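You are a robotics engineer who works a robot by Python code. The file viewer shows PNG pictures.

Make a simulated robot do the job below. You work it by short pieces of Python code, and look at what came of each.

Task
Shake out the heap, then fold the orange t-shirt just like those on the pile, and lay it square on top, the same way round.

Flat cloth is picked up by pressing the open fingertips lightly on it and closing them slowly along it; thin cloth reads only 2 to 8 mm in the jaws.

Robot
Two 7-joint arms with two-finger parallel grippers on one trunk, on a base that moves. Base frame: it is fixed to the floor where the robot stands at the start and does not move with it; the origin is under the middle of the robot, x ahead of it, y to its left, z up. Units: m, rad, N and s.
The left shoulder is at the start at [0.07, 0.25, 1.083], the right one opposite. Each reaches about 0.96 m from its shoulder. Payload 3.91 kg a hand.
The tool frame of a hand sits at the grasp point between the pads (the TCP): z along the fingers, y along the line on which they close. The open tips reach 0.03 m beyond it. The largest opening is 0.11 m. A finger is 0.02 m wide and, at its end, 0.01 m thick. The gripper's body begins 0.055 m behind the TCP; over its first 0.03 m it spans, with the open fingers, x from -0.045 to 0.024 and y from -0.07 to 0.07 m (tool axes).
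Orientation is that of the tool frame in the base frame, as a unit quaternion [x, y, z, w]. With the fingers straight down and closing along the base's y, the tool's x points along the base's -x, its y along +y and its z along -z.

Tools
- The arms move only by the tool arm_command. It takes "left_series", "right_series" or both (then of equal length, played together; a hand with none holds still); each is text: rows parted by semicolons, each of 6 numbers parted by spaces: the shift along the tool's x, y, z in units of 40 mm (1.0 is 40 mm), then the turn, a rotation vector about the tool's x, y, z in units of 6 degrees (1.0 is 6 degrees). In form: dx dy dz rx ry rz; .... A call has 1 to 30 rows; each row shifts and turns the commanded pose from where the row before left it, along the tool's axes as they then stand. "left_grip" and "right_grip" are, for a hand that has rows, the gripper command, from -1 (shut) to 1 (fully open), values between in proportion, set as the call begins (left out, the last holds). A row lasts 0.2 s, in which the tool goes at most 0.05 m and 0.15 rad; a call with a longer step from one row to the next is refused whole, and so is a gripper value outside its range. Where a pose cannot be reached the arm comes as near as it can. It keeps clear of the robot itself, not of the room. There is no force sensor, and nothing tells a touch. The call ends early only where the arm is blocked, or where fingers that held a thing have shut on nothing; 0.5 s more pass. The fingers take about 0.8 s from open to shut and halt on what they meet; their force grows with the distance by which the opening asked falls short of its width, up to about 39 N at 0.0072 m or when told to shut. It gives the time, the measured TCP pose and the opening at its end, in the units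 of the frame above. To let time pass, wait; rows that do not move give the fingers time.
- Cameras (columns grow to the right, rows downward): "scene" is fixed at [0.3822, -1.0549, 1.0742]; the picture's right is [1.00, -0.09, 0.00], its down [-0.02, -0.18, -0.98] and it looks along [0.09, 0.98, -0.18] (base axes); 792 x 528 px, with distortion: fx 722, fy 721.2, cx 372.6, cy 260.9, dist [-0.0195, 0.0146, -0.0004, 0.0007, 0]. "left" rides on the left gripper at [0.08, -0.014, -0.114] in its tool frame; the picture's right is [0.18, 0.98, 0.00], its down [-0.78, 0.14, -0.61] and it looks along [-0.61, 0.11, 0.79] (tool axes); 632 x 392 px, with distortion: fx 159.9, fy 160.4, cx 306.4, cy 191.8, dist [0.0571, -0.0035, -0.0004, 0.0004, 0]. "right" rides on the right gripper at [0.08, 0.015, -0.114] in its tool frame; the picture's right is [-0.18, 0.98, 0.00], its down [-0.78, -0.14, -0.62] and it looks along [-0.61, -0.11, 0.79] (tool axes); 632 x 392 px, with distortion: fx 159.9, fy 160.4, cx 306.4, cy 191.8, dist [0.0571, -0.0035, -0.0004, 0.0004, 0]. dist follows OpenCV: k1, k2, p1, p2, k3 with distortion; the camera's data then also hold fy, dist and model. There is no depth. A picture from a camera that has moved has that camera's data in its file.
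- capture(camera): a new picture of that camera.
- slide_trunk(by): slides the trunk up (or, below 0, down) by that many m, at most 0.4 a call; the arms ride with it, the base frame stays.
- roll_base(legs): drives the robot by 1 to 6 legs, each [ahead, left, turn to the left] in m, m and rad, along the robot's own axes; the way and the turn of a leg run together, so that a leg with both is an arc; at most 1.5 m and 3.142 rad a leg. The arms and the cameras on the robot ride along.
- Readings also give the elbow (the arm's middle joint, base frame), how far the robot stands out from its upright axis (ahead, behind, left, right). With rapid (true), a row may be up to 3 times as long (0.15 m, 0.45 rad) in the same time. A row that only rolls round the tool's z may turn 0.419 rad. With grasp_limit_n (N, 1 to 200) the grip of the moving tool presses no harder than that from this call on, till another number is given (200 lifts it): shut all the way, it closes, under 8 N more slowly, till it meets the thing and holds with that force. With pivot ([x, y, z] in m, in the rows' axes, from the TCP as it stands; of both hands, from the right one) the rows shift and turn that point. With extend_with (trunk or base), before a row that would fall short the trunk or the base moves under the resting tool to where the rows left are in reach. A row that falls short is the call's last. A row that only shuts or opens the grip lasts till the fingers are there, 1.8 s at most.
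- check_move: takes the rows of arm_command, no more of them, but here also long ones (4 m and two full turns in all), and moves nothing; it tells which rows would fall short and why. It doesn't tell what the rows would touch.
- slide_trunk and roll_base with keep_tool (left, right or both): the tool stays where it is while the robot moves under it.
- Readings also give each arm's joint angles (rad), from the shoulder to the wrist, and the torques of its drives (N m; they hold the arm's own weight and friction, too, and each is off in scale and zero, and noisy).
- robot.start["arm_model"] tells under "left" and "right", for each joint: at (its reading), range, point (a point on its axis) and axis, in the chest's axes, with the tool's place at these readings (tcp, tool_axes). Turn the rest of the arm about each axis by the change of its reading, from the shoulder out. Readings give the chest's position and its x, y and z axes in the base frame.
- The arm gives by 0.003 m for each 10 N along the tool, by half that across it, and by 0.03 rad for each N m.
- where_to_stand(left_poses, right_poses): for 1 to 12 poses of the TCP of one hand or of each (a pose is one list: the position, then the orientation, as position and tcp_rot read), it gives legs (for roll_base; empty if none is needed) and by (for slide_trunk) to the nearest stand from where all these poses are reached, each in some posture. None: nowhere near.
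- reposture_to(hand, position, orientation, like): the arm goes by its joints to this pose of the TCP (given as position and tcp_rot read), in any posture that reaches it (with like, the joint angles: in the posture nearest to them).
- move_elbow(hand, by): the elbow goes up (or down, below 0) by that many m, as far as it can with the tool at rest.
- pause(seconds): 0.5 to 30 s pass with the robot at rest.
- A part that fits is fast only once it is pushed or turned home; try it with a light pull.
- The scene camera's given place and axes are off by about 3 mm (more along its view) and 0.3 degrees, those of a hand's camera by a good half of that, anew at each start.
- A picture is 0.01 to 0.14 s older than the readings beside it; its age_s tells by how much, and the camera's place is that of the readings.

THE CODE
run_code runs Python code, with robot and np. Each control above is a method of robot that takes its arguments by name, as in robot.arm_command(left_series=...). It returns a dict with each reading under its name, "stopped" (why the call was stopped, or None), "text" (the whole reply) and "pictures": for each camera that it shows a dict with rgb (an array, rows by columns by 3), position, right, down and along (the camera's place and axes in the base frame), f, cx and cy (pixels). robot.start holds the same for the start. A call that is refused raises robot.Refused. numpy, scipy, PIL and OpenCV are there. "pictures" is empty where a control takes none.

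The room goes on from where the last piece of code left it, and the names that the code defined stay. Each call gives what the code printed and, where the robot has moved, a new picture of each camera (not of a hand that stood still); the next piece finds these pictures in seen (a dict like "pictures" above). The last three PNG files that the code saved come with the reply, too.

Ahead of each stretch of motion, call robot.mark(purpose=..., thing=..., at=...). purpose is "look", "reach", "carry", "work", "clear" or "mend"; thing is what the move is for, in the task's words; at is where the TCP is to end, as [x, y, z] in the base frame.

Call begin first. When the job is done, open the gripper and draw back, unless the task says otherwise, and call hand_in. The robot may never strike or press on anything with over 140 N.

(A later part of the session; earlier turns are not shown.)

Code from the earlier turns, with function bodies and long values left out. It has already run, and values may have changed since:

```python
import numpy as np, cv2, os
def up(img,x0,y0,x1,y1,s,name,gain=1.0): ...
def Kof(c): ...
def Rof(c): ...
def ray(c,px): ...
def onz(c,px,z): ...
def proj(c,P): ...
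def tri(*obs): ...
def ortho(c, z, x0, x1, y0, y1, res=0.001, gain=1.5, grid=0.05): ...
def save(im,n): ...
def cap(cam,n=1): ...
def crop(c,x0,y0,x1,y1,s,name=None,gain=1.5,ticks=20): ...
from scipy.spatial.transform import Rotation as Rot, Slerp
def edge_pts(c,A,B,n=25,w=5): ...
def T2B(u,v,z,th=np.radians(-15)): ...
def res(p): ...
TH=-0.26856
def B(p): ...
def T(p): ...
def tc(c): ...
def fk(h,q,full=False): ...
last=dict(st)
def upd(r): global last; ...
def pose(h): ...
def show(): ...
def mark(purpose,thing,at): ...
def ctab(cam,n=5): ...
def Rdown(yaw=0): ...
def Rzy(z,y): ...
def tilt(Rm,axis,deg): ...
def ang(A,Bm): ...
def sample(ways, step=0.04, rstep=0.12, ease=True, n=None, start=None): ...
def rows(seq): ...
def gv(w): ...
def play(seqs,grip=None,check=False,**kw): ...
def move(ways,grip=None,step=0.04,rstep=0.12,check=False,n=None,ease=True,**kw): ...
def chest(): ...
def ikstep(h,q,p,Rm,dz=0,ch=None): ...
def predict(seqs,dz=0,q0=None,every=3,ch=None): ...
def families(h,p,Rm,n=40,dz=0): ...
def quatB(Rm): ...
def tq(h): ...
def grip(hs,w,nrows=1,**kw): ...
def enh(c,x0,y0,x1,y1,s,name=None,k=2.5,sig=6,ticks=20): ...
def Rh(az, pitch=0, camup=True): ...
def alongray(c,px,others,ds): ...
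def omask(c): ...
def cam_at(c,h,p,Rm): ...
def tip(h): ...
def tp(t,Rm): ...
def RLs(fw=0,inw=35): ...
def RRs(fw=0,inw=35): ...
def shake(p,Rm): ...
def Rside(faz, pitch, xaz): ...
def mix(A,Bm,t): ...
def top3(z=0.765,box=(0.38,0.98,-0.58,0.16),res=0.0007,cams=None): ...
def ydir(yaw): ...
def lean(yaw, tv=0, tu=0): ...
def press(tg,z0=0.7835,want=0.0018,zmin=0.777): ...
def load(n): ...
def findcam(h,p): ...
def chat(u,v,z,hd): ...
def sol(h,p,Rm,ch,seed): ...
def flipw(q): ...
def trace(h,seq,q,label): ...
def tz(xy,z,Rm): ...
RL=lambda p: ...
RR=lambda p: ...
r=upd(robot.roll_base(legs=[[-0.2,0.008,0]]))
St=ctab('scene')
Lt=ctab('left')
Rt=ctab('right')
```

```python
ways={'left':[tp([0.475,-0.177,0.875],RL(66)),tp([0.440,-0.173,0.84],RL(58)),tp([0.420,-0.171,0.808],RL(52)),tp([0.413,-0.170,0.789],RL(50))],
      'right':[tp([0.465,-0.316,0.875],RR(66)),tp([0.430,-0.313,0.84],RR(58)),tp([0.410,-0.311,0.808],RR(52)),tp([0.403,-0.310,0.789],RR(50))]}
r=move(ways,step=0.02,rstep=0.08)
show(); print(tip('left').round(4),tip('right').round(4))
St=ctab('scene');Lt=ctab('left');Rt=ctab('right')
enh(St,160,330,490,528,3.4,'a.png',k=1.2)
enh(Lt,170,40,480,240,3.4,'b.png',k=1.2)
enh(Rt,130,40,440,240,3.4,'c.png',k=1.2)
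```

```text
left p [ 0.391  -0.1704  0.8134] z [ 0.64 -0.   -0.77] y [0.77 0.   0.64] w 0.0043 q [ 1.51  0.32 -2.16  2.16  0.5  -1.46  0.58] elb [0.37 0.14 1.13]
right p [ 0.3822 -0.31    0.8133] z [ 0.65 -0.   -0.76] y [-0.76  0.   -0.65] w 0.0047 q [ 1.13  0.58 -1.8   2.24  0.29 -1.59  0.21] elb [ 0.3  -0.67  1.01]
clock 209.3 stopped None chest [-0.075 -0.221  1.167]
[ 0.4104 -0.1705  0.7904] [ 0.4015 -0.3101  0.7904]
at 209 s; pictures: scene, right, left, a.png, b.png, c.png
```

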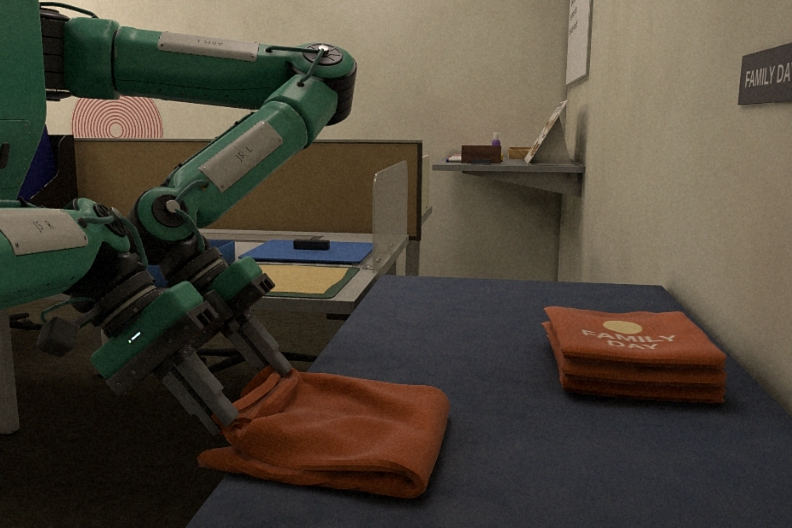

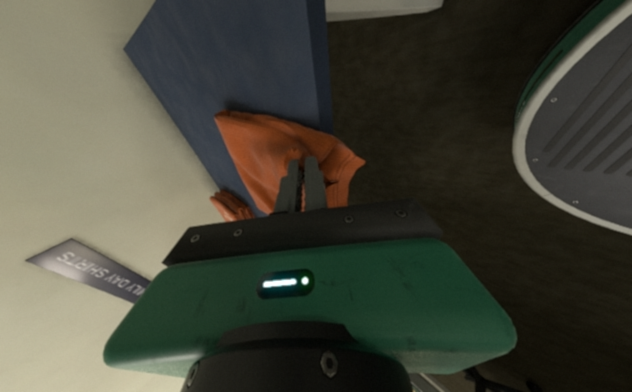

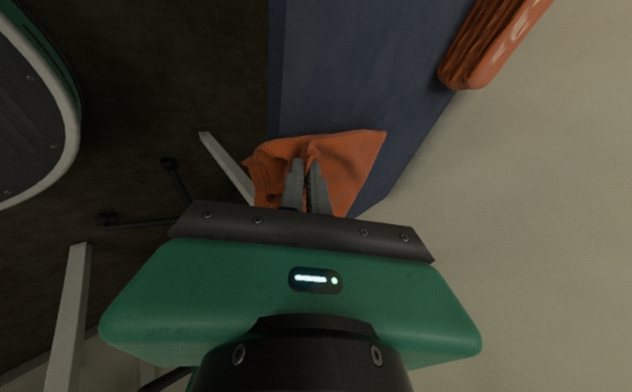

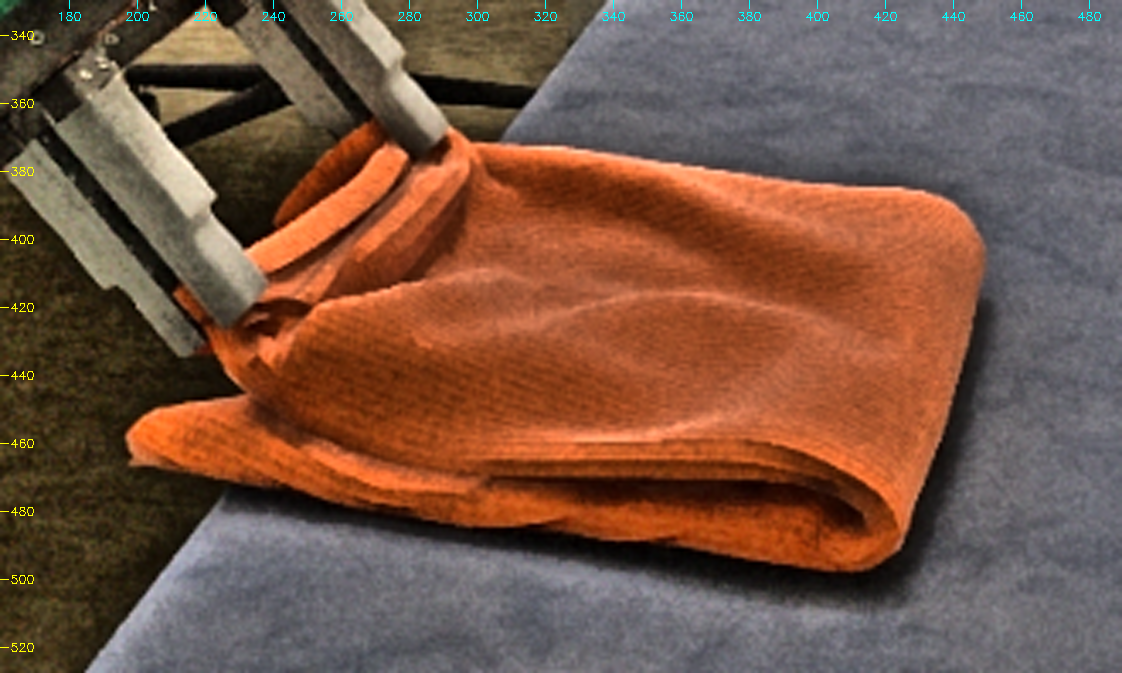

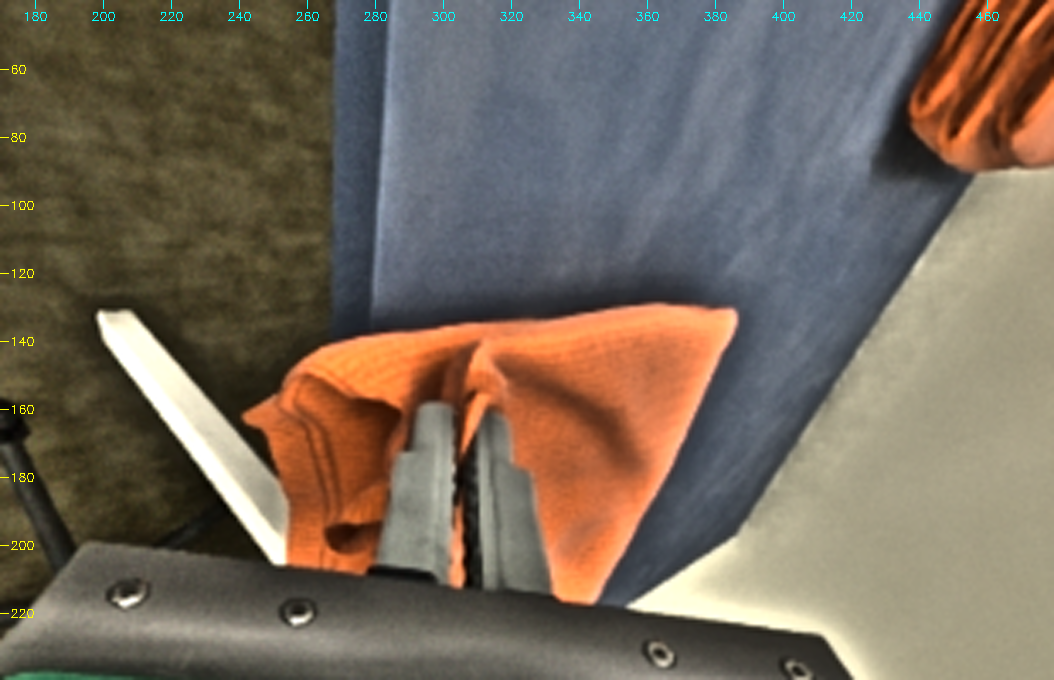

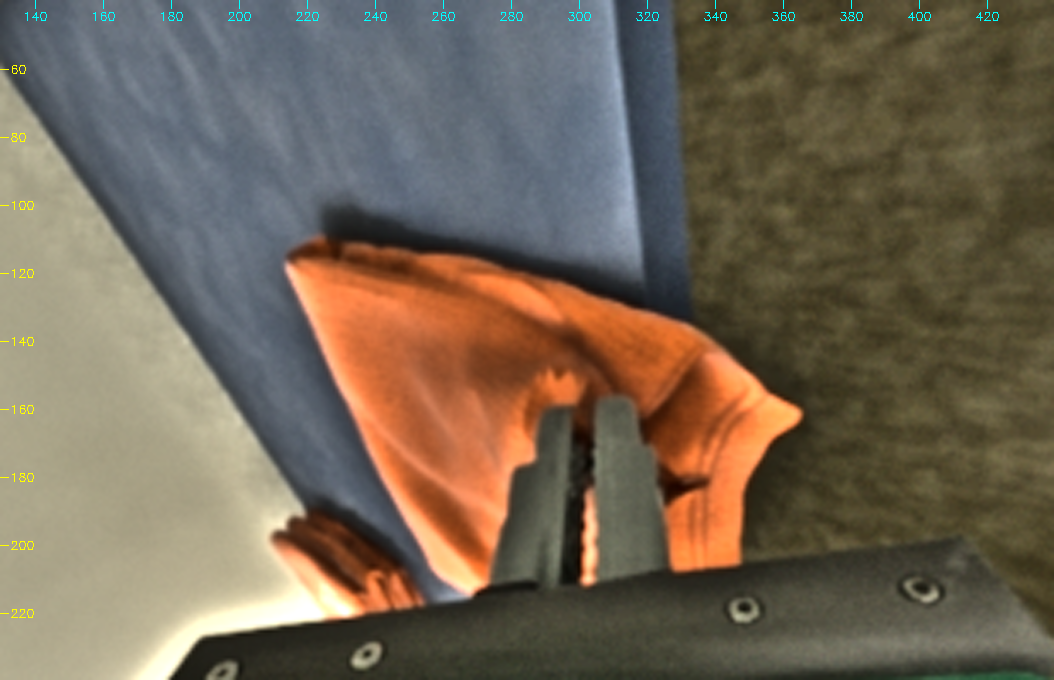

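```python
print('R shoulder',tri((St,(198,459)),(Rt,(338,143))),'neck R',tri((Lt,(241,162)),(Rt,(365,161))))
print('fold L',tri((St,(448,402)),(Lt,(386,133))),'fold R',tri((St,(425,480)),(Rt,(214,116))))
print('hem corner R',tri((St,(237,432)),(Rt,(295,150))),'hem corner L',tri((St,(294,369)),(Lt,(312,141))))
top3(0.78,(0.32,0.68,-0.42,-0.08),0.0005)
```

```text
R shoulder (array([ 0.3762, -0.33  ,  0.7691]), [0.0008, 0.0008]) neck R (array([ 0.4033, -0.2402,  0.6426]), [0.0023, 0.0023])
fold L (array([ 0.5947, -0.157 ,  0.7738]), [0.001, 0.001]) fold R (array([ 0.5904, -0.3525,  0.78  ]), [0.0006, 0.0006])
hem corner R (array([ 0.4121, -0.3268,  0.7942]), [0.0028, 0.0028]) hem corner L (array([ 0.4109, -0.141 ,  0.7925]), [0.0025, 0.0025])
at 209 s; pictures: a.png, b.png, c.png
```

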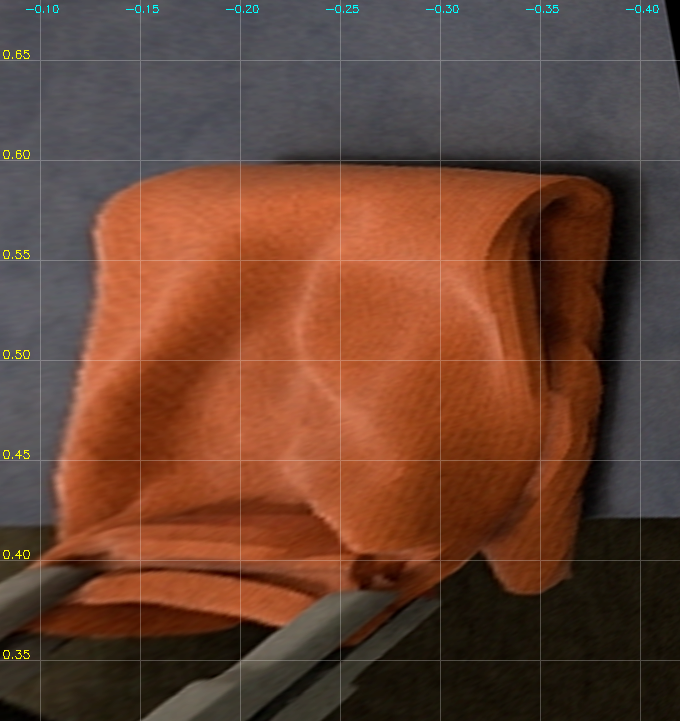

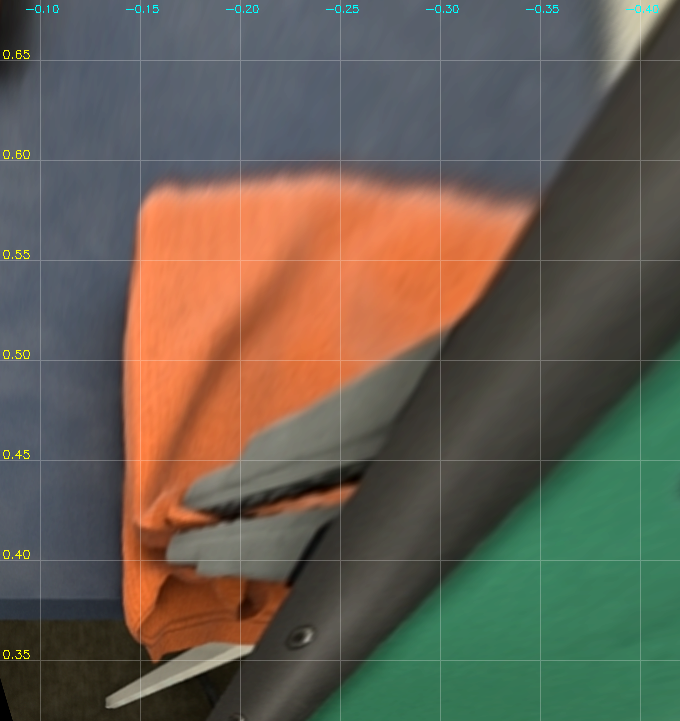

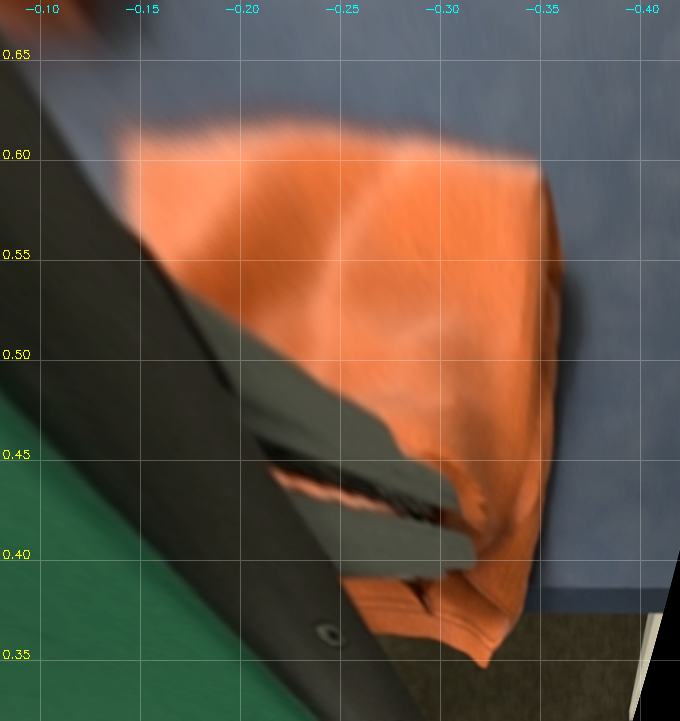

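```python
mark('clear','orange t-shirt: let go of the hem',tp([0.36,-0.24,0.785],RL(45))[0])
r=move({'left':[tp([0.413,-0.1715,0.7875],RL(50))],'right':[tp([0.404,-0.311,0.787],RR(50))]},grip={'left':0.021,'right':0.021},n=2,ease=False)
print(last['left_grip_width'],last['right_grip_width'])
r=move({'left':[tp([0.39,-0.1715,0.786],RL(48)),tp([0.362,-0.1715,0.784],RL(44))],'right':[tp([0.38,-0.311,0.7855],RR(48)),tp([0.352,-0.311,0.783],RR(44))]},step=0.012)
show(); print(tip('left').round(4),tip('right').round(4))
St=ctab('scene');Lt=ctab('left');Rt=ctab('right')
enh(St,130,330,460,528,3.4,'a.png',k=1.2)
enh(Lt,200,60,460,230,4,'b.png',k=1.2)
enh(Rt,150,60,410,230,4,'c.png',k=1.2)
```

```text
0.0214 0.0207
left p [ 0.3408 -0.172   0.8047] z [ 0.72 -0.   -0.69] y [0.69 0.   0.72] w 0.0214 q [ 1.42  0.25 -2.23  2.24  0.34 -1.66  0.71] elb [0.38 0.11 1.1 ]
right p [ 0.3304 -0.3111  0.8043] z [ 0.72  0.01 -0.7 ] y [-0.7  -0.   -0.72] w 0.0207 q [ 1.05  0.56 -1.91  2.33  0.06 -1.72  0.3 ] elb [ 0.29 -0.67  0.99]
clock 211.8 stopped None chest [-0.075 -0.22   1.168]
[ 0.3624 -0.1722  0.7839] [ 0.3519 -0.3109  0.7834]
at 212 s; pictures: scene, right, left, a.png, b.png, c.png
```

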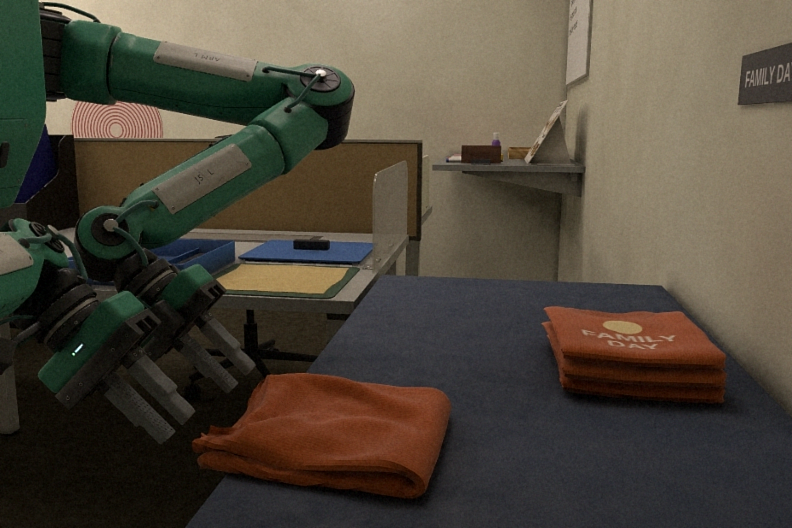

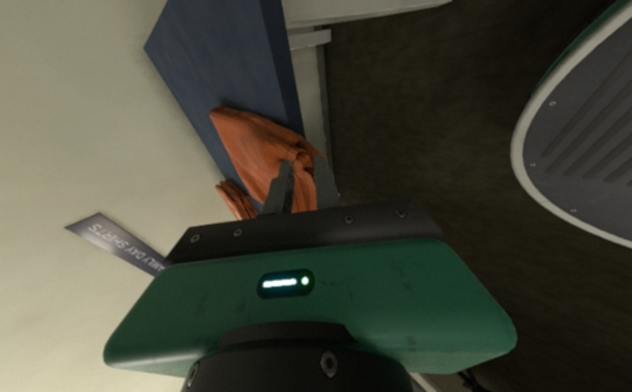

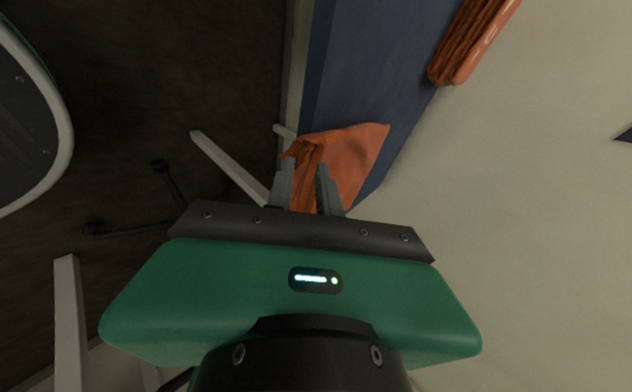

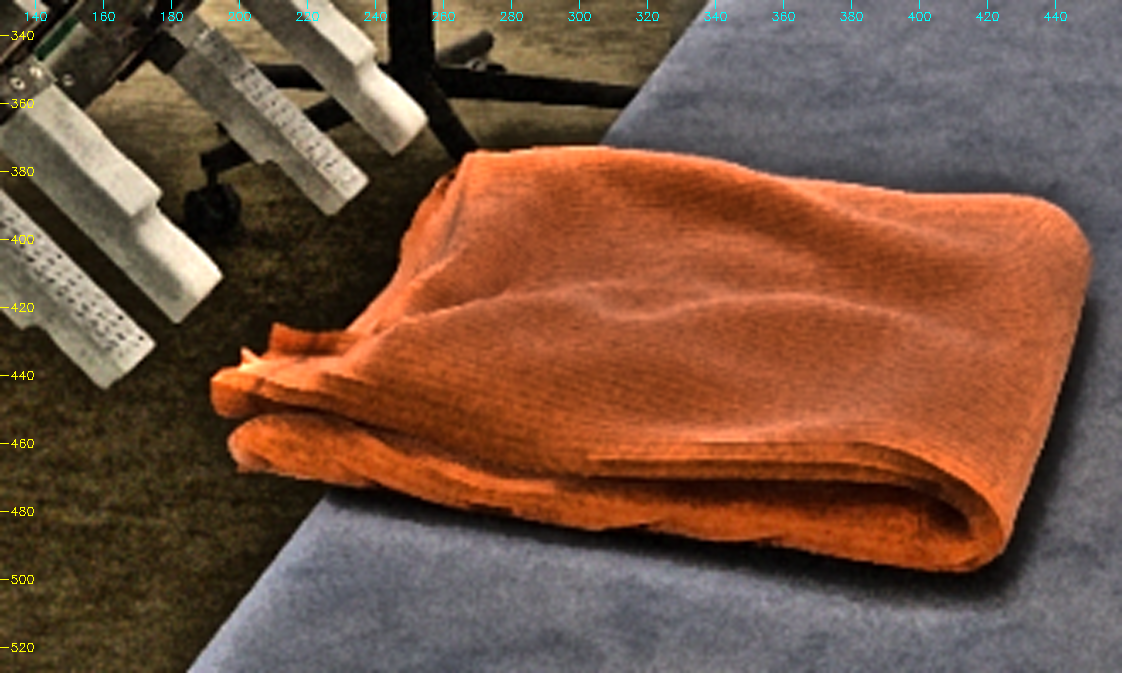

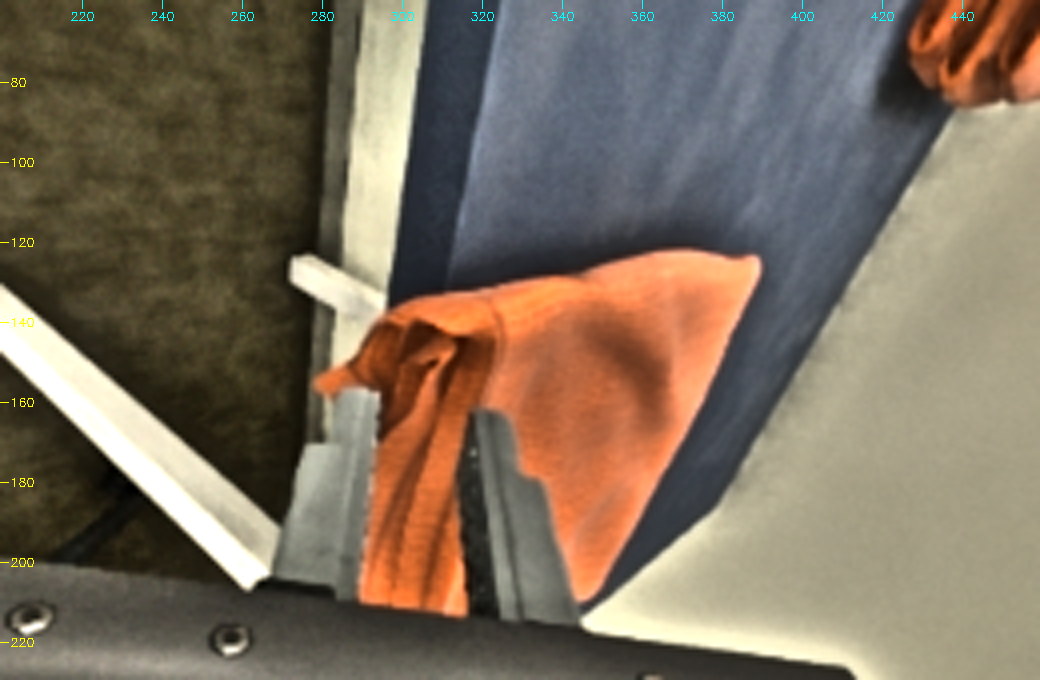

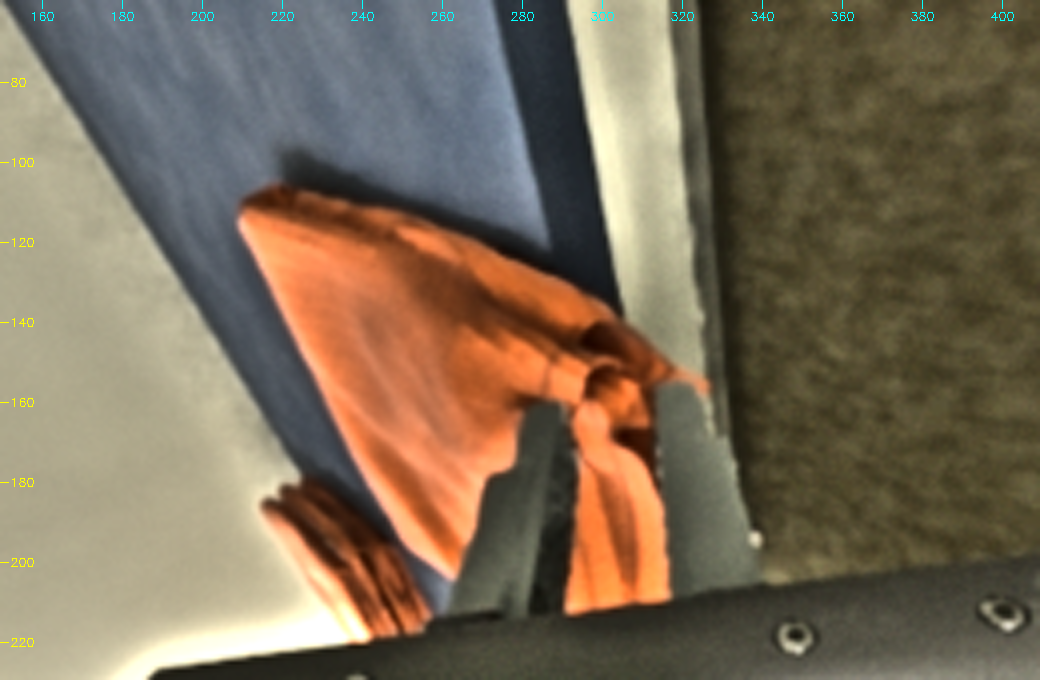

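```python
print('hem R',tri((St,(192,444)),(Rt,(298,155))))
print('sh R',tri((St,(198,460)),(Rt,(300,142))))
print('hem L',tri((St,(266,376)),(Lt,(319,136))))
crop(St,180,360,300,480,8,'a.png',1.8)
crop(Lt,260,110,360,215,9,'b.png',1.8)
crop(Rt,255,115,355,215,9,'c.png',1.6)
for nm,p in {'Lsh':(0.387,-0.153,0.768),'Lneck':(0.385,-0.19,0.755),'Rneck':(0.375,-0.29,0.755),'edgeL':(0.403,-0.15,0.758),'edgeR':(0.403,-0.33,0.758)}.items():
    print(nm,[proj(c,np.array([p])).round(0)[0] for c in (St,Lt,Rt)])
```

```text
hem R (array([ 0.366 , -0.3201,  0.7788]), [0.0007, 0.0007])
sh R (array([ 0.3745, -0.3274,  0.7664]), [0.0003, 0.0003])
hem L (array([ 0.377 , -0.1417,  0.7819]), [0.0023, 0.0023])
Lsh [array([270., 392.]), array([315., 140.]), array([315., 235.])]
Lneck [array([258., 415.]), array([300., 165.]), array([317., 217.])]
Rneck [array([215., 454.]), array([286., 221.]), array([312., 167.])]
edgeL [array([284., 401.]), array([318., 132.]), array([312., 228.])]
edgeR [array([226., 472.]), array([296., 230.]), array([289., 133.])]
at 212 s; pictures: a.png, b.png, c.png
```

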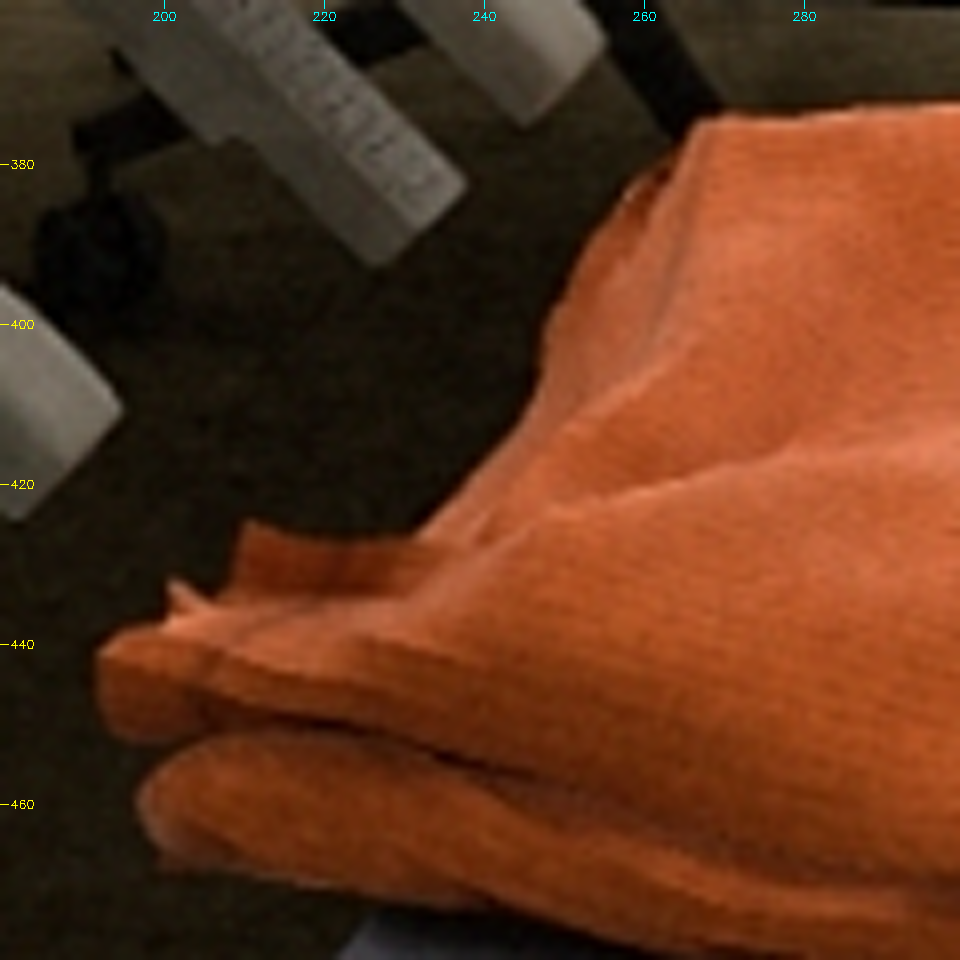

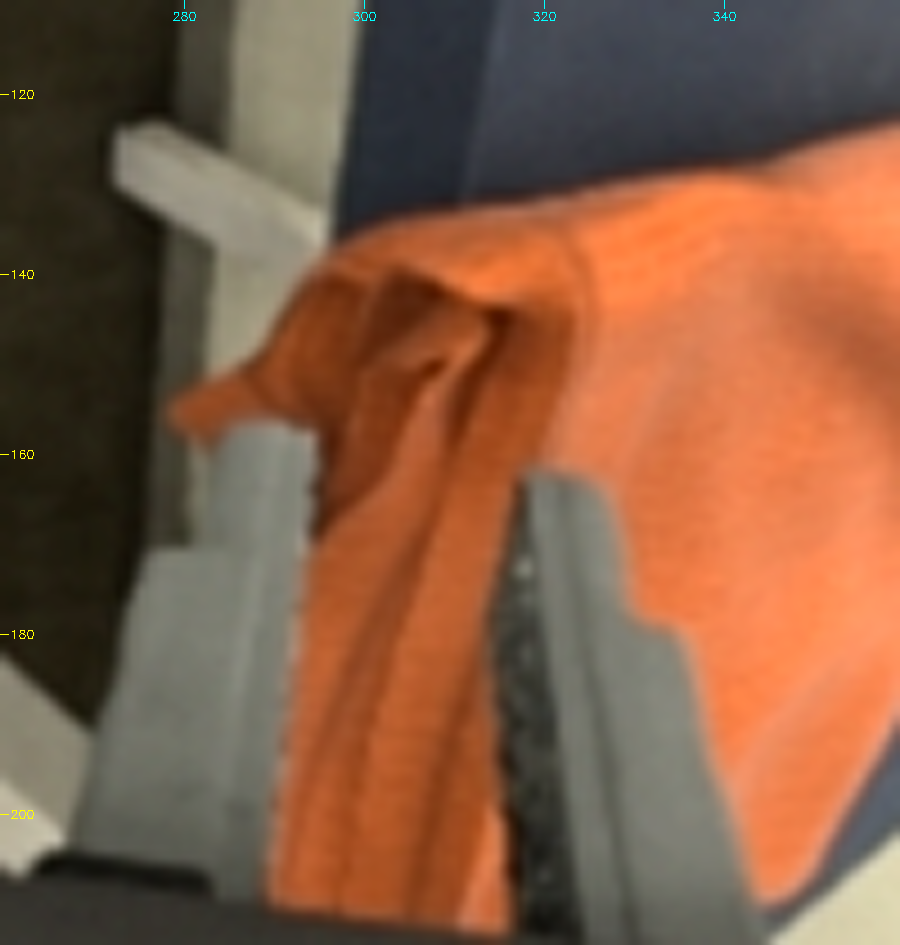

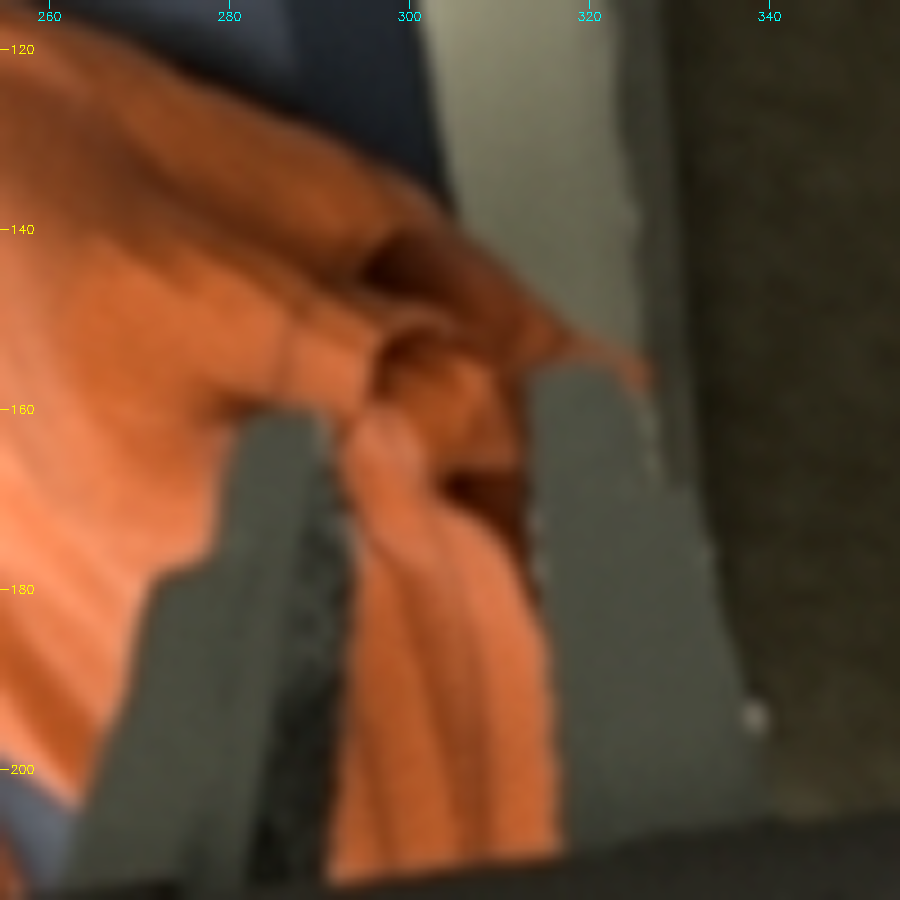

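```python
print(last['trunk travel left (down, up)'],last['stands out'])
c0=chest(); print(c0[0])
print('wrist', [ (c0[1]@fk(h,np.array(last[h+'_joint angles']),True)[2][5]+c0[0]).round(3) for h in('left','right')], [ (c0[1]@fk(h,np.array(last[h+'_joint angles']),True)[2][1]+c0[0]).round(3) for h in('left','right')])
def RP(az,pitch,side): return Rside(az,pitch,az+90*side)
for dz,du in ((0,0),(0,-0.06),(0.06,0)):
  c1=(c0[0]+np.array([du,0,dz]),c0[1])
  print('=====',dz,du)
  for h,az,side,v in (('left',-25,1,-0.166),('right',-15,-1,-0.312)):
    Rp=RP(az,22,side); d=np.array([np.cos(np.radians(az)),np.sin(np.radians(az)),0])
    seq=[('now',pose(h),c0),('pre',tp(np.array([0.396,v,0.765])-0.045*d,Rp),c1),('pinch',tp([0.396,v,0.765],Rp),c1)]
    trace(h,seq,last[h+'_joint angles'],'')
```

```text
[-0.603, 0.337] [0.54, 0.29, 0.42, 0.52]
[-0.07481339 -0.2203499   1.1677    ]
wrist [array([ 0.202, -0.169,  0.938]), array([ 0.193, -0.31 ,  0.939])] [array([-0.009,  0.032,  1.168]), array([-0.007, -0.468,  1.169])]
===== 0 0
left 
  now      [ 1.42  0.24 -2.23  2.23  0.34 -1.65  0.71] margin 0.28 elb [0.38 0.11 1.1 ] 
  pre      [ 1.33  0.41 -2.55  2.22 -0.52 -1.54  0.62] margin 0.02 elb [0.35 0.18 1.07] 
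  pinch    [ 1.37  0.38 -2.49  2.14 -0.45 -1.45  0.64] margin 0.07 elb [0.36 0.17 1.08] 
right 
  now      [ 1.05  0.57 -1.91  2.32  0.06 -1.71  0.3 ] margin 0.19 elb [ 0.29 -0.67  0.99] 
  pre      [ 0.65  0.42 -1.76  2.09 -0.58 -1.99  0.2 ] margin 0.02 elb [ 0.22 -0.61  0.87] 
  pinch    [ 0.69  0.46 -1.7   2.05 -0.51 -1.89  0.2 ] margin 0.12 elb [ 0.23 -0.63  0.89] 
===== 0 -0.06
left 
  now      [ 1.42  0.24 -2.23  2.23  0.34 -1.65  0.71] margin 0.28 elb [0.38 0.11 1.1 ] 
  pre      [ 1.43  0.4  -2.55  2.12 -0.46 -1.4   0.7 ] margin 0.02 elb [0.3  0.18 1.1 ] 
  pinch    [ 1.46  0.36 -2.5   2.03 -0.4  -1.3   0.72] margin 0.06 elb [0.3  0.16 1.11] 
right 
  now      [ 1.05  0.57 -1.91  2.32  0.06 -1.71  0.3 ] margin 0.19 elb [ 0.29 -0.67  0.99] 
  pre      [ 0.97  0.37 -1.96  2.01 -0.25 -1.96  0.46] margin 0.04 elb [ 0.24 -0.59  0.95] 
  pinch    [ 1.01  0.4  -1.93  1.95 -0.21 -1.85  0.45] margin 0.16 elb [ 0.25 -0.61  0.96] 
===== 0.06 0
left 
  now      [ 1.42  0.24 -2.23  2.23  0.34 -1.65  0.71] margin 0.28 elb [0.38 0.11 1.1 ] 
  pre      [ 1.21  0.39 -2.55  2.06 -0.59 -1.5   0.66] margin 0.02 elb [0.34 0.17 1.08] 
  pinch    [ 1.25  0.36 -2.5   1.99 -0.53 -1.41  0.68] margin 0.07 elb [0.35 0.16 1.09] 
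right 
  now      [ 1.05  0.57 -1.91  2.32  0.06 -1.71  0.3 ] margin 0.19 elb [ 0.29 -0.67  0.99] 
  pre      [ 0.78  0.35 -1.99  1.94 -0.42 -1.99  0.48] margin 0.02 elb [ 0.26 -0.59  0.95] 
  pinch    [ 0.83  0.39 -1.96  1.9  -0.38 -1.89  0.48] margin 0.12 elb [ 0.27 -0.6   0.97]
at 212 s; pictures: none, as the robot has not moved
```

```python
L1,R1,S1=Lt,Rt,St
SIDE={'left':1,'right':-1}
def RJ(paz,pitch,delta,h):
    # jaw plane holds the packet's cross axis; fingers swung by delta toward the packet's right
    a=np.radians(paz);p=np.radians(pitch); yp=np.array([-np.sin(a),np.cos(a),0])
    z=np.array([np.cos(a)*np.cos(p),np.sin(a)*np.cos(p),-np.sin(p)]); d=np.radians(delta)
    z2=z*np.cos(d)-yp*np.sin(d); x2=(yp*np.cos(d)+z*np.sin(d))*SIDE[h]
    return np.stack([x2,np.cross(z2,x2),z2],1)
DEL={'left':18,'right':11}; HW=0.072
def both(mid,paz,pitch,h,hw=None):
    a=np.radians(paz); yp=np.array([-np.sin(a),np.cos(a),0])
    return tp(np.array(mid,float)+yp*SIDE[h]*(hw or HW),RJ(paz,pitch,DEL[h],h))
c0=chest()
def stand(u,v,z,hd): return chat(u,v,z,hd)
for (bu,bv,bz,hd) in ((0.17,-0.02,1.168,40),(0.17,-0.02,1.25,50),(0.17,-0.10,1.25,40)):
  c2=stand(bu,bv,bz,hd); print('=====',bu,bv,bz,hd)
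  for h in('left','right'):
    seq=[('now',pose(h),c0),('pre',both([0.352,-0.237,0.772],-4.5,28,h),c0),('pinch',both([0.398,-0.24,0.768],-4.5,28,h),c0),
         ('lift',both([0.47,-0.245,0.90],-4.5,60,h),c0),('hang',both([0.57,-0.25,1.0],-4.5,88,h),c0),
         ('turn',both([0.58,-0.2,1.05],50,90,h),c0),
         ('over',both([0.812,-0.09,1.05],90,90,h),c2),('touch',both([0.812,-0.06,1.01],90,95,h),c2),('mid',both([0.812,0.06,0.93],90,112,h),c2),
         ('end',both([0.812,0.125,0.835],90,122,h),c2),('out',both([0.812,0.18,0.85],90,122,h),c2)]
    trace(h,seq,last[h+'_joint angles'],'')
```

```text
===== 0.17 -0.02 1.168 40
left 
  now      [ 1.42  0.24 -2.23  2.23  0.34 -1.65  0.71] margin 0.28 elb [0.38 0.11 1.1 ] 
  pre      [ 1.41  0.32 -2.54  2.25 -0.35 -1.53  0.82] margin 0.03 elb [0.37 0.15 1.09] 
  pinch    [ 1.46  0.33 -2.52  2.16 -0.31 -1.4   0.85] margin 0.05 elb [0.37 0.15 1.11] 
  lift     [ 2.15  0.28 -2.53  2.11  0.7  -0.46  0.66] margin 0.04 elb [0.32 0.13 1.37] 
  hang     [ 1.97  0.37 -2.08  1.46  2.21 -1.03 -0.82] margin 0.48 elb [0.34 0.16 1.31] 
  turn     [ 2.36  0.33 -2.38  1.8   2.18 -0.75  0.33] margin 0.19 elb [0.27 0.15 1.43] 
  over     [ 1.86 -0.38 -1.57  1.41  1.57 -1.23  1.12] margin 0.02 elb [0.43 0.31 1.27] ERR 0.071 0.14
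  touch    [ 1.71 -0.38 -1.57  1.37  1.47 -1.24  1.1 ] margin 0.02 elb [0.44 0.32 1.22] ERR 0.042 0.08
  mid      [ 1.46 -0.16 -1.57  1.38  1.47 -1.08  0.9 ] margin 0.24 elb [0.41 0.4  1.13] 
  end      [ 1.25 -0.01 -1.57  1.32  1.54 -0.92  0.63] margin 0.39 elb [0.37 0.44 1.04] 
  out      [ 1.27  0.07 -1.52  1.32  1.61 -0.97  0.53] margin 0.47 elb [0.35 0.47 1.05] 
right 
  now      [ 1.05  0.57 -1.91  2.32  0.06 -1.71  0.3 ] margin 0.19 elb [ 0.29 -0.67  0.99] 
  pre      [ 0.59  0.44 -1.64  2.15 -0.52 -1.99  0.03] margin 0.02 elb [ 0.2  -0.62  0.86] 
  pinch    [ 0.63  0.46 -1.58  2.08 -0.45 -1.89  0.03] margin 0.12 elb [ 0.21 -0.63  0.87] 
  lift     [ 1.09  0.46 -1.29  2.08  0.65 -1.99 -0.11] margin 0.02 elb [ 0.32 -0.63  1.  ] 
  hang     [ 1.44  0.35 -1.25  1.47  1.3  -1.99 -0.45] margin 0.02 elb [ 0.37 -0.59  1.13] 
  turn     [ 1.58  0.16 -1.31  1.16  1.28 -1.83 -1.5 ] margin 0.18 elb [ 0.39 -0.51  1.18] 
  over     [ 1.46  1.41 -1.19  1.91  1.47 -1.76 -1.98] margin 0.25 elb [ 0.69 -0.42  1.17] 
  touch    [ 1.42  1.32 -1.25  1.9   1.38 -1.77 -1.91] margin 0.23 elb [ 0.72 -0.38  1.16] 
  mid      [ 1.39  0.88 -1.41  1.64  1.2  -1.94 -1.79] margin 0.07 elb [ 0.77 -0.22  1.12] 
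  end      [ 1.31  0.61 -1.53  1.32  1.1  -1.92 -1.8 ] margin 0.09 elb [ 0.77 -0.12  1.08] 
  out      [ 1.34  0.47 -1.53  1.16  1.11 -1.94 -1.84] margin 0.07 elb [ 0.76 -0.06  1.09] 
===== 0.17 -0.02 1.25 50
left 
  now      [ 1.42  0.24 -2.23  2.23  0.34 -1.65  0.71] margin 0.28 elb [0.38 0.11 1.1 ] 
  pre      [ 1.41  0.32 -2.54  2.25 -0.35 -1.53  0.82] margin 0.03 elb [0.37 0.15 1.09] 
  pinch    [ 1.46  0.33 -2.52  2.16 -0.31 -1.4   0.85] margin 0.05 elb [0.37 0.15 1.11] 
  lift     [ 2.15  0.28 -2.53  2.11  0.7  -0.46  0.66] margin 0.04 elb [0.32 0.13 1.37] 
  hang     [ 1.97  0.37 -2.08  1.46  2.21 -1.03 -0.82] margin 0.48 elb [0.34 0.16 1.31] 
  turn     [ 2.36  0.33 -2.38  1.8   2.18 -0.75  0.33] margin 0.19 elb [0.27 0.15 1.43] 
  over     [ 1.55 -0.38 -1.57  1.54  1.26 -1.18  1.07] margin 0.02 elb [0.38 0.36 1.24] ERR 0.124 0.24
  touch    [ 1.39 -0.38 -1.57  1.48  1.17 -1.2   1.02] margin 0.02 elb [0.38 0.36 1.19] ERR 0.094 0.18
  mid      [ 1.23 -0.38 -1.56  1.16  1.33 -1.09  0.7 ] margin 0.03 elb [0.37 0.35 1.13] 
  end      [ 1.04 -0.27 -1.51  1.    1.46 -0.97  0.34] margin 0.13 elb [0.33 0.37 1.06] 
  out      [ 1.08 -0.2  -1.46  0.99  1.52 -1.02  0.26] margin 0.20 elb [0.32 0.39 1.07] 
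right 
  now      [ 1.05  0.57 -1.91  2.32  0.06 -1.71  0.3 ] margin 0.19 elb [ 0.29 -0.67  0.99] 
  pre      [ 0.59  0.44 -1.64  2.15 -0.52 -1.99  0.03] margin 0.02 elb [ 0.2  -0.62  0.86] 
  pinch    [ 0.63  0.46 -1.58  2.08 -0.45 -1.89  0.03] margin 0.12 elb [ 0.21 -0.63  0.87] 
  lift     [ 1.09  0.46 -1.29  2.08  0.65 -1.99 -0.11] margin 0.02 elb [ 0.32 -0.63  1.  ] 
  hang     [ 1.44  0.35 -1.25  1.47  1.3  -1.99 -0.45] margin 0.02 elb [ 0.37 -0.59  1.13] 
  turn     [ 1.58  0.16 -1.31  1.16  1.28 -1.83 -1.5 ] margin 0.18 elb [ 0.39 -0.51  1.18] 
  over     [ 1.34  1.75 -1.33  2.03  1.44 -1.49 -1.97] margin 0.48 elb [ 0.68 -0.42  1.27] 
  touch    [ 1.29  1.62 -1.37  2.01  1.34 -1.51 -1.88] margin 0.49 elb [ 0.71 -0.39  1.26] 
  mid      [ 1.25  1.14 -1.48  1.73  1.18 -1.76 -1.7 ] margin 0.24 elb [ 0.79 -0.22  1.2 ] 
  end      [ 1.18  0.82 -1.57  1.39  1.11 -1.77 -1.71] margin 0.23 elb [ 0.79 -0.11  1.14] 
  out      [ 1.22  0.7  -1.56  1.25  1.12 -1.81 -1.74] margin 0.20 elb [ 0.78 -0.05  1.14] 
===== 0.17 -0.1 1.25 40
left 
  now      [ 1.42  0.24 -2.23  2.23  0.34 -1.65  0.71] margin 0.28 elb [0.38 0.11 1.1 ] 
  pre      [ 1.41  0.32 -2.54  2.25 -0.35 -1.53  0.82] margin 0.03 elb [0.37 0.15 1.09] 
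  pinch    [ 1.46  0.33 -2.52  2.16 -0.31 -1.4   0.85] margin 0.05 elb [0.37 0.15 1.11] 
  lift     [ 2.15  0.28 -2.53  2.11  0.7  -0.46  0.66] margin 0.04 elb [0.32 0.13 1.37] 
  hang     [ 1.97  0.37 -2.08  1.46  2.21 -1.03 -0.82] margin 0.48 elb [0.34 0.16 1.31] 
  turn     [ 2.36  0.33 -2.38  1.8   2.18 -0.75  0.33] margin 0.19 elb [0.27 0.15 1.43] 
  over     [ 1.59 -0.38 -1.57  1.34  1.32 -1.36  1.05] margin 0.02 elb [0.45 0.24 1.26] ERR 0.022 0.05
  touch    [ 1.49 -0.36 -1.58  1.29  1.28 -1.32  1.  ] margin 0.04 elb [0.44 0.25 1.22] 
  mid      [ 1.27 -0.03 -1.53  1.35  1.37 -1.07  0.72] margin 0.37 elb [0.37 0.36 1.13] 
  end      [ 1.08  0.06 -1.47  1.17  1.52 -0.95  0.34] margin 0.46 elb [0.33 0.37 1.07] 
  out      [ 1.11  0.12 -1.42  1.14  1.59 -1.01  0.24] margin 0.52 elb [0.32 0.39 1.08] 
right 
  now      [ 1.05  0.57 -1.91  2.32  0.06 -1.71  0.3 ] margin 0.19 elb [ 0.29 -0.67  0.99] 
  pre      [ 0.59  0.44 -1.64  2.15 -0.52 -1.99  0.03] margin 0.02 elb [ 0.2  -0.62  0.86] 
  pinch    [ 0.63  0.46 -1.58  2.08 -0.45 -1.89  0.03] margin 0.12 elb [ 0.21 -0.63  0.87] 
  lift     [ 1.09  0.46 -1.29  2.08  0.65 -1.99 -0.11] margin 0.02 elb [ 0.32 -0.63  1.  ] 
  hang     [ 1.44  0.35 -1.25  1.47  1.3  -1.99 -0.45] margin 0.02 elb [ 0.37 -0.59  1.13] 
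  turn     [ 1.58  0.16 -1.31  1.16  1.28 -1.83 -1.5 ] margin 0.18 elb [ 0.39 -0.51  1.18] 
  over     [ 1.35  1.25 -1.27  1.88  1.35 -1.63 -1.84] margin 0.38 elb [ 0.73 -0.44  1.23] 
  touch    [ 1.32  1.13 -1.32  1.82  1.27 -1.66 -1.79] margin 0.35 elb [ 0.75 -0.4   1.21] 
  mid      [ 1.32  0.67 -1.48  1.4   1.14 -1.82 -1.76] margin 0.19 elb [ 0.77 -0.22  1.17] 
  end      [ 1.24  0.33 -1.59  0.91  1.06 -1.77 -1.88] margin 0.24 elb [ 0.73 -0.1   1.13] 
  out      [ 1.27  0.14 -1.59  0.63  1.07 -1.75 -1.97] margin 0.25 elb [ 0.7  -0.03  1.13]
at 212 s; pictures: none, as the robot has not moved
```

```python
DEL={'left':14,'right':11}
for du,dv,dz,hd in ((0,0,0,0),(-0.12,0.0,0,0),(-0.12,0.06,0,0),(-0.12,0.06,-0.1,0),(-0.18,0.06,0,0)):
  c1=(c0[0]+np.array([du,dv,dz]),Rot.from_euler('z',hd,degrees=True).as_matrix()@c0[1])
  print('=====',du,dv,dz,hd)
  for h in('left','right'):
    p0,R0=pose(h)
    seq=[('now',(p0+np.array([du,dv,dz]),R0),c1),('pre',both([0.345,-0.237,0.769],-4.5,14,h),c1),('pinch',both([0.398,-0.24,0.768],-4.5,14,h),c1),
         ('lift',both([0.47,-0.245,0.90],-4.5,55,h),c1),('hang',both([0.55,-0.25,1.0],0,85,h),c1)]
    trace(h,seq,last[h+'_joint angles'],'')
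```

```text
===== 0 0 0 0
left 
  now      [ 1.42  0.24 -2.23  2.23  0.34 -1.65  0.71] margin 0.28 elb [0.38 0.11 1.1 ] 
  pre      [ 1.25  0.27 -2.55  2.15 -0.53 -1.81  0.73] margin 0.02 elb [0.35 0.13 1.03] 
  pinch    [ 1.32  0.29 -2.51  2.07 -0.48 -1.67  0.77] margin 0.05 elb [0.36 0.14 1.06] 
  lift     [ 1.98  0.41 -2.32  2.14  0.74 -0.77  0.45] margin 0.25 elb [0.34 0.18 1.3 ] 
  hang     [ 2.    0.4  -2.06  1.6   2.03 -1.02 -0.56] margin 0.51 elb [0.34 0.17 1.31] 
right 
  now      [ 1.05  0.57 -1.91  2.32  0.06 -1.71  0.3 ] margin 0.19 elb [ 0.29 -0.67  0.99] 
  pre      [ 0.54  0.43 -1.74  2.05 -0.83 -1.99  0.09] margin 0.02 elb [ 0.18 -0.62  0.85] 
  pinch    [ 0.6   0.44 -1.67  1.99 -0.74 -1.89  0.11] margin 0.12 elb [ 0.2  -0.62  0.86] 
  lift     [ 1.07  0.46 -1.32  2.11  0.55 -1.99 -0.09] margin 0.02 elb [ 0.32 -0.63  1.  ] 
  hang     [ 1.41  0.38 -1.23  1.58  1.25 -1.99 -0.47] margin 0.02 elb [ 0.37 -0.6   1.12] 
===== -0.12 0.0 0 0
left 
  now      [ 1.42  0.24 -2.23  2.23  0.34 -1.65  0.71] margin 0.28 elb [0.26 0.11 1.1 ] 
  pre      [ 1.42  0.28 -2.53  1.96 -0.42 -1.51  0.87] margin 0.03 elb [0.25 0.13 1.09] 
  pinch    [ 1.45  0.27 -2.51  1.84 -0.39 -1.37  0.91] margin 0.05 elb [0.25 0.13 1.11] 
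  lift     [ 2.08  0.2  -2.55  1.78  0.93 -0.37  0.38] margin 0.02 elb [0.22 0.1  1.35] 
  hang     [ 1.89  0.22 -2.08  1.08  2.2  -1.13 -0.9 ] margin 0.48 elb [0.25 0.1  1.28] 
right 
  now      [ 1.05  0.57 -1.91  2.32  0.06 -1.71  0.3 ] margin 0.19 elb [ 0.17 -0.67  0.99] 
  pre      [ 1.01  0.36 -1.99  1.88 -0.32 -1.93  0.43] margin 0.08 elb [ 0.19 -0.59  0.96] 
  pinch    [ 1.05  0.36 -1.96  1.78 -0.28 -1.8   0.43] margin 0.21 elb [ 0.2  -0.59  0.97] 
  lift     [ 1.33  0.44 -1.51  1.76  0.72 -1.66 -0.14] margin 0.35 elb [ 0.23 -0.62  1.08] 
  hang     [ 1.52  0.22 -1.34  1.05  1.22 -1.82 -0.78] margin 0.19 elb [ 0.27 -0.53  1.16] 
===== -0.12 0.06 0 0
left 
  now      [ 1.42  0.24 -2.23  2.23  0.34 -1.65  0.71] margin 0.28 elb [0.26 0.17 1.1 ] 
  pre      [ 1.39  0.15 -2.47  1.89 -0.32 -1.53  0.83] margin 0.10 elb [0.26 0.14 1.08] 
  pinch    [ 1.42  0.15 -2.45  1.78 -0.3  -1.39  0.86] margin 0.12 elb [0.26 0.14 1.1 ] 
  lift     [ 2.04  0.09 -2.48  1.71  1.03 -0.43  0.35] margin 0.09 elb [0.23 0.12 1.34] 
  hang     [ 1.84  0.11 -2.02  0.99  2.16 -1.17 -0.84] margin 0.51 elb [0.26 0.12 1.27] 
right 
  now      [ 1.05  0.57 -1.91  2.32  0.06 -1.71  0.3 ] margin 0.19 elb [ 0.17 -0.61  0.99] 
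  pre      [ 1.02  0.51 -2.02  1.96 -0.37 -1.87  0.46] margin 0.14 elb [ 0.18 -0.59  0.97] 
  pinch    [ 1.06  0.5  -1.98  1.86 -0.32 -1.74  0.46] margin 0.26 elb [ 0.18 -0.58  0.99] 
  lift     [ 1.39  0.58 -1.59  1.83  0.77 -1.57 -0.14] margin 0.44 elb [ 0.21 -0.61  1.11] 
  hang     [ 1.57  0.35 -1.43  1.13  1.31 -1.77 -0.81] margin 0.24 elb [ 0.26 -0.52  1.17] 
===== -0.12 0.06 -0.1 0
left 
  now      [ 1.42  0.24 -2.23  2.23  0.34 -1.65  0.71] margin 0.28 elb [0.26 0.17 1.  ] 
  pre      [ 1.57  0.22 -2.37  2.11 -0.2  -1.54  0.73] margin 0.20 elb [0.26 0.17 1.05] 
  pinch    [ 1.6   0.23 -2.35  1.98 -0.18 -1.39  0.75] margin 0.21 elb [0.26 0.17 1.07] 
  lift     [ 2.07  0.27 -2.21  1.74  1.34 -0.65 -0.08] margin 0.36 elb [0.22 0.19 1.25] 
  hang     [ 1.92  0.1  -1.88  0.9   2.13 -1.36 -0.84] margin 0.50 elb [0.25 0.11 1.2 ] 
right 
  now      [ 1.05  0.57 -1.91  2.32  0.06 -1.71  0.3 ] margin 0.19 elb [ 0.17 -0.61  0.89] 
  pre      [ 1.16  0.55 -1.95  2.18 -0.26 -1.96  0.34] margin 0.05 elb [ 0.19 -0.6   0.92] 
  pinch    [ 1.2   0.56 -1.91  2.07 -0.21 -1.82  0.33] margin 0.18 elb [ 0.2  -0.6   0.94] 
  lift     [ 1.49  0.59 -1.46  1.86  0.89 -1.7  -0.23] margin 0.30 elb [ 0.22 -0.61  1.05] 
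  hang     [ 1.68  0.31 -1.35  1.05  1.32 -1.91 -0.87] margin 0.10 elb [ 0.26 -0.51  1.12] 
===== -0.18 0.06 0 0
left 
  now      [ 1.42  0.24 -2.23  2.23  0.34 -1.65  0.71] margin 0.28 elb [0.2  0.17 1.1 ] 
  pre      [ 1.41  0.18 -2.42  1.77 -0.32 -1.36  0.84] margin 0.14 elb [0.2  0.15 1.09] 
  pinch    [ 1.43  0.17 -2.41  1.63 -0.3  -1.23  0.87] margin 0.16 elb [0.2  0.15 1.1 ] 
  lift     [ 2.    0.05 -2.51  1.5   1.35 -0.33  0.02] margin 0.05 elb [0.18 0.1  1.32] 
  hang     [ 1.74 -0.07 -1.99  0.53  2.19 -1.31 -1.07] margin 0.34 elb [0.2  0.05 1.23] 
right 
  now      [ 1.05  0.57 -1.91  2.32  0.06 -1.71  0.3 ] margin 0.19 elb [ 0.11 -0.61  0.99] 
  pre      [ 1.06  0.5  -1.97  1.84 -0.32 -1.73  0.45] margin 0.28 elb [ 0.12 -0.58  0.99] 
  pinch    [ 1.09  0.48 -1.94  1.72 -0.27 -1.61  0.45] margin 0.40 elb [ 0.13 -0.57  1.  ] 
  lift     [ 1.42  0.52 -1.61  1.63  0.8  -1.46 -0.24] margin 0.54 elb [ 0.17 -0.59  1.12] 
  hang     [ 1.59  0.19 -1.46  0.75  1.29 -1.7  -1.02] margin 0.31 elb [ 0.21 -0.46  1.18]
at 212 s; pictures: none, as the robot has not moved
```

```python
for n,c in (('b.png',L1),('c.png',R1)):
    im=ortho(c,0.0,-1.2,0.6,-1.1,0.8,0.0025,gain=2.5,grid=0.2)
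    cv2.circle(im,(int((0.8+0.17)/0.0025),int((0.6+0.18)/0.0025)),int(0.29/0.0025),(255,0,0),1); save(im,n)
DEL={'left':14,'right':11}
ways={h:[both([0.345,-0.237,0.769],-4.5,16,h),both([0.398,-0.24,0.768],-4.5,16,h),both([0.47,-0.245,0.90],-4.5,55,h),both([0.55,-0.25,1.0],10,85,h)] for h in SIDE}
r=move(ways,check=True)
```

```text
18 rows; every row is in reach
at 212 s; pictures: scene, b.png, c.png
```

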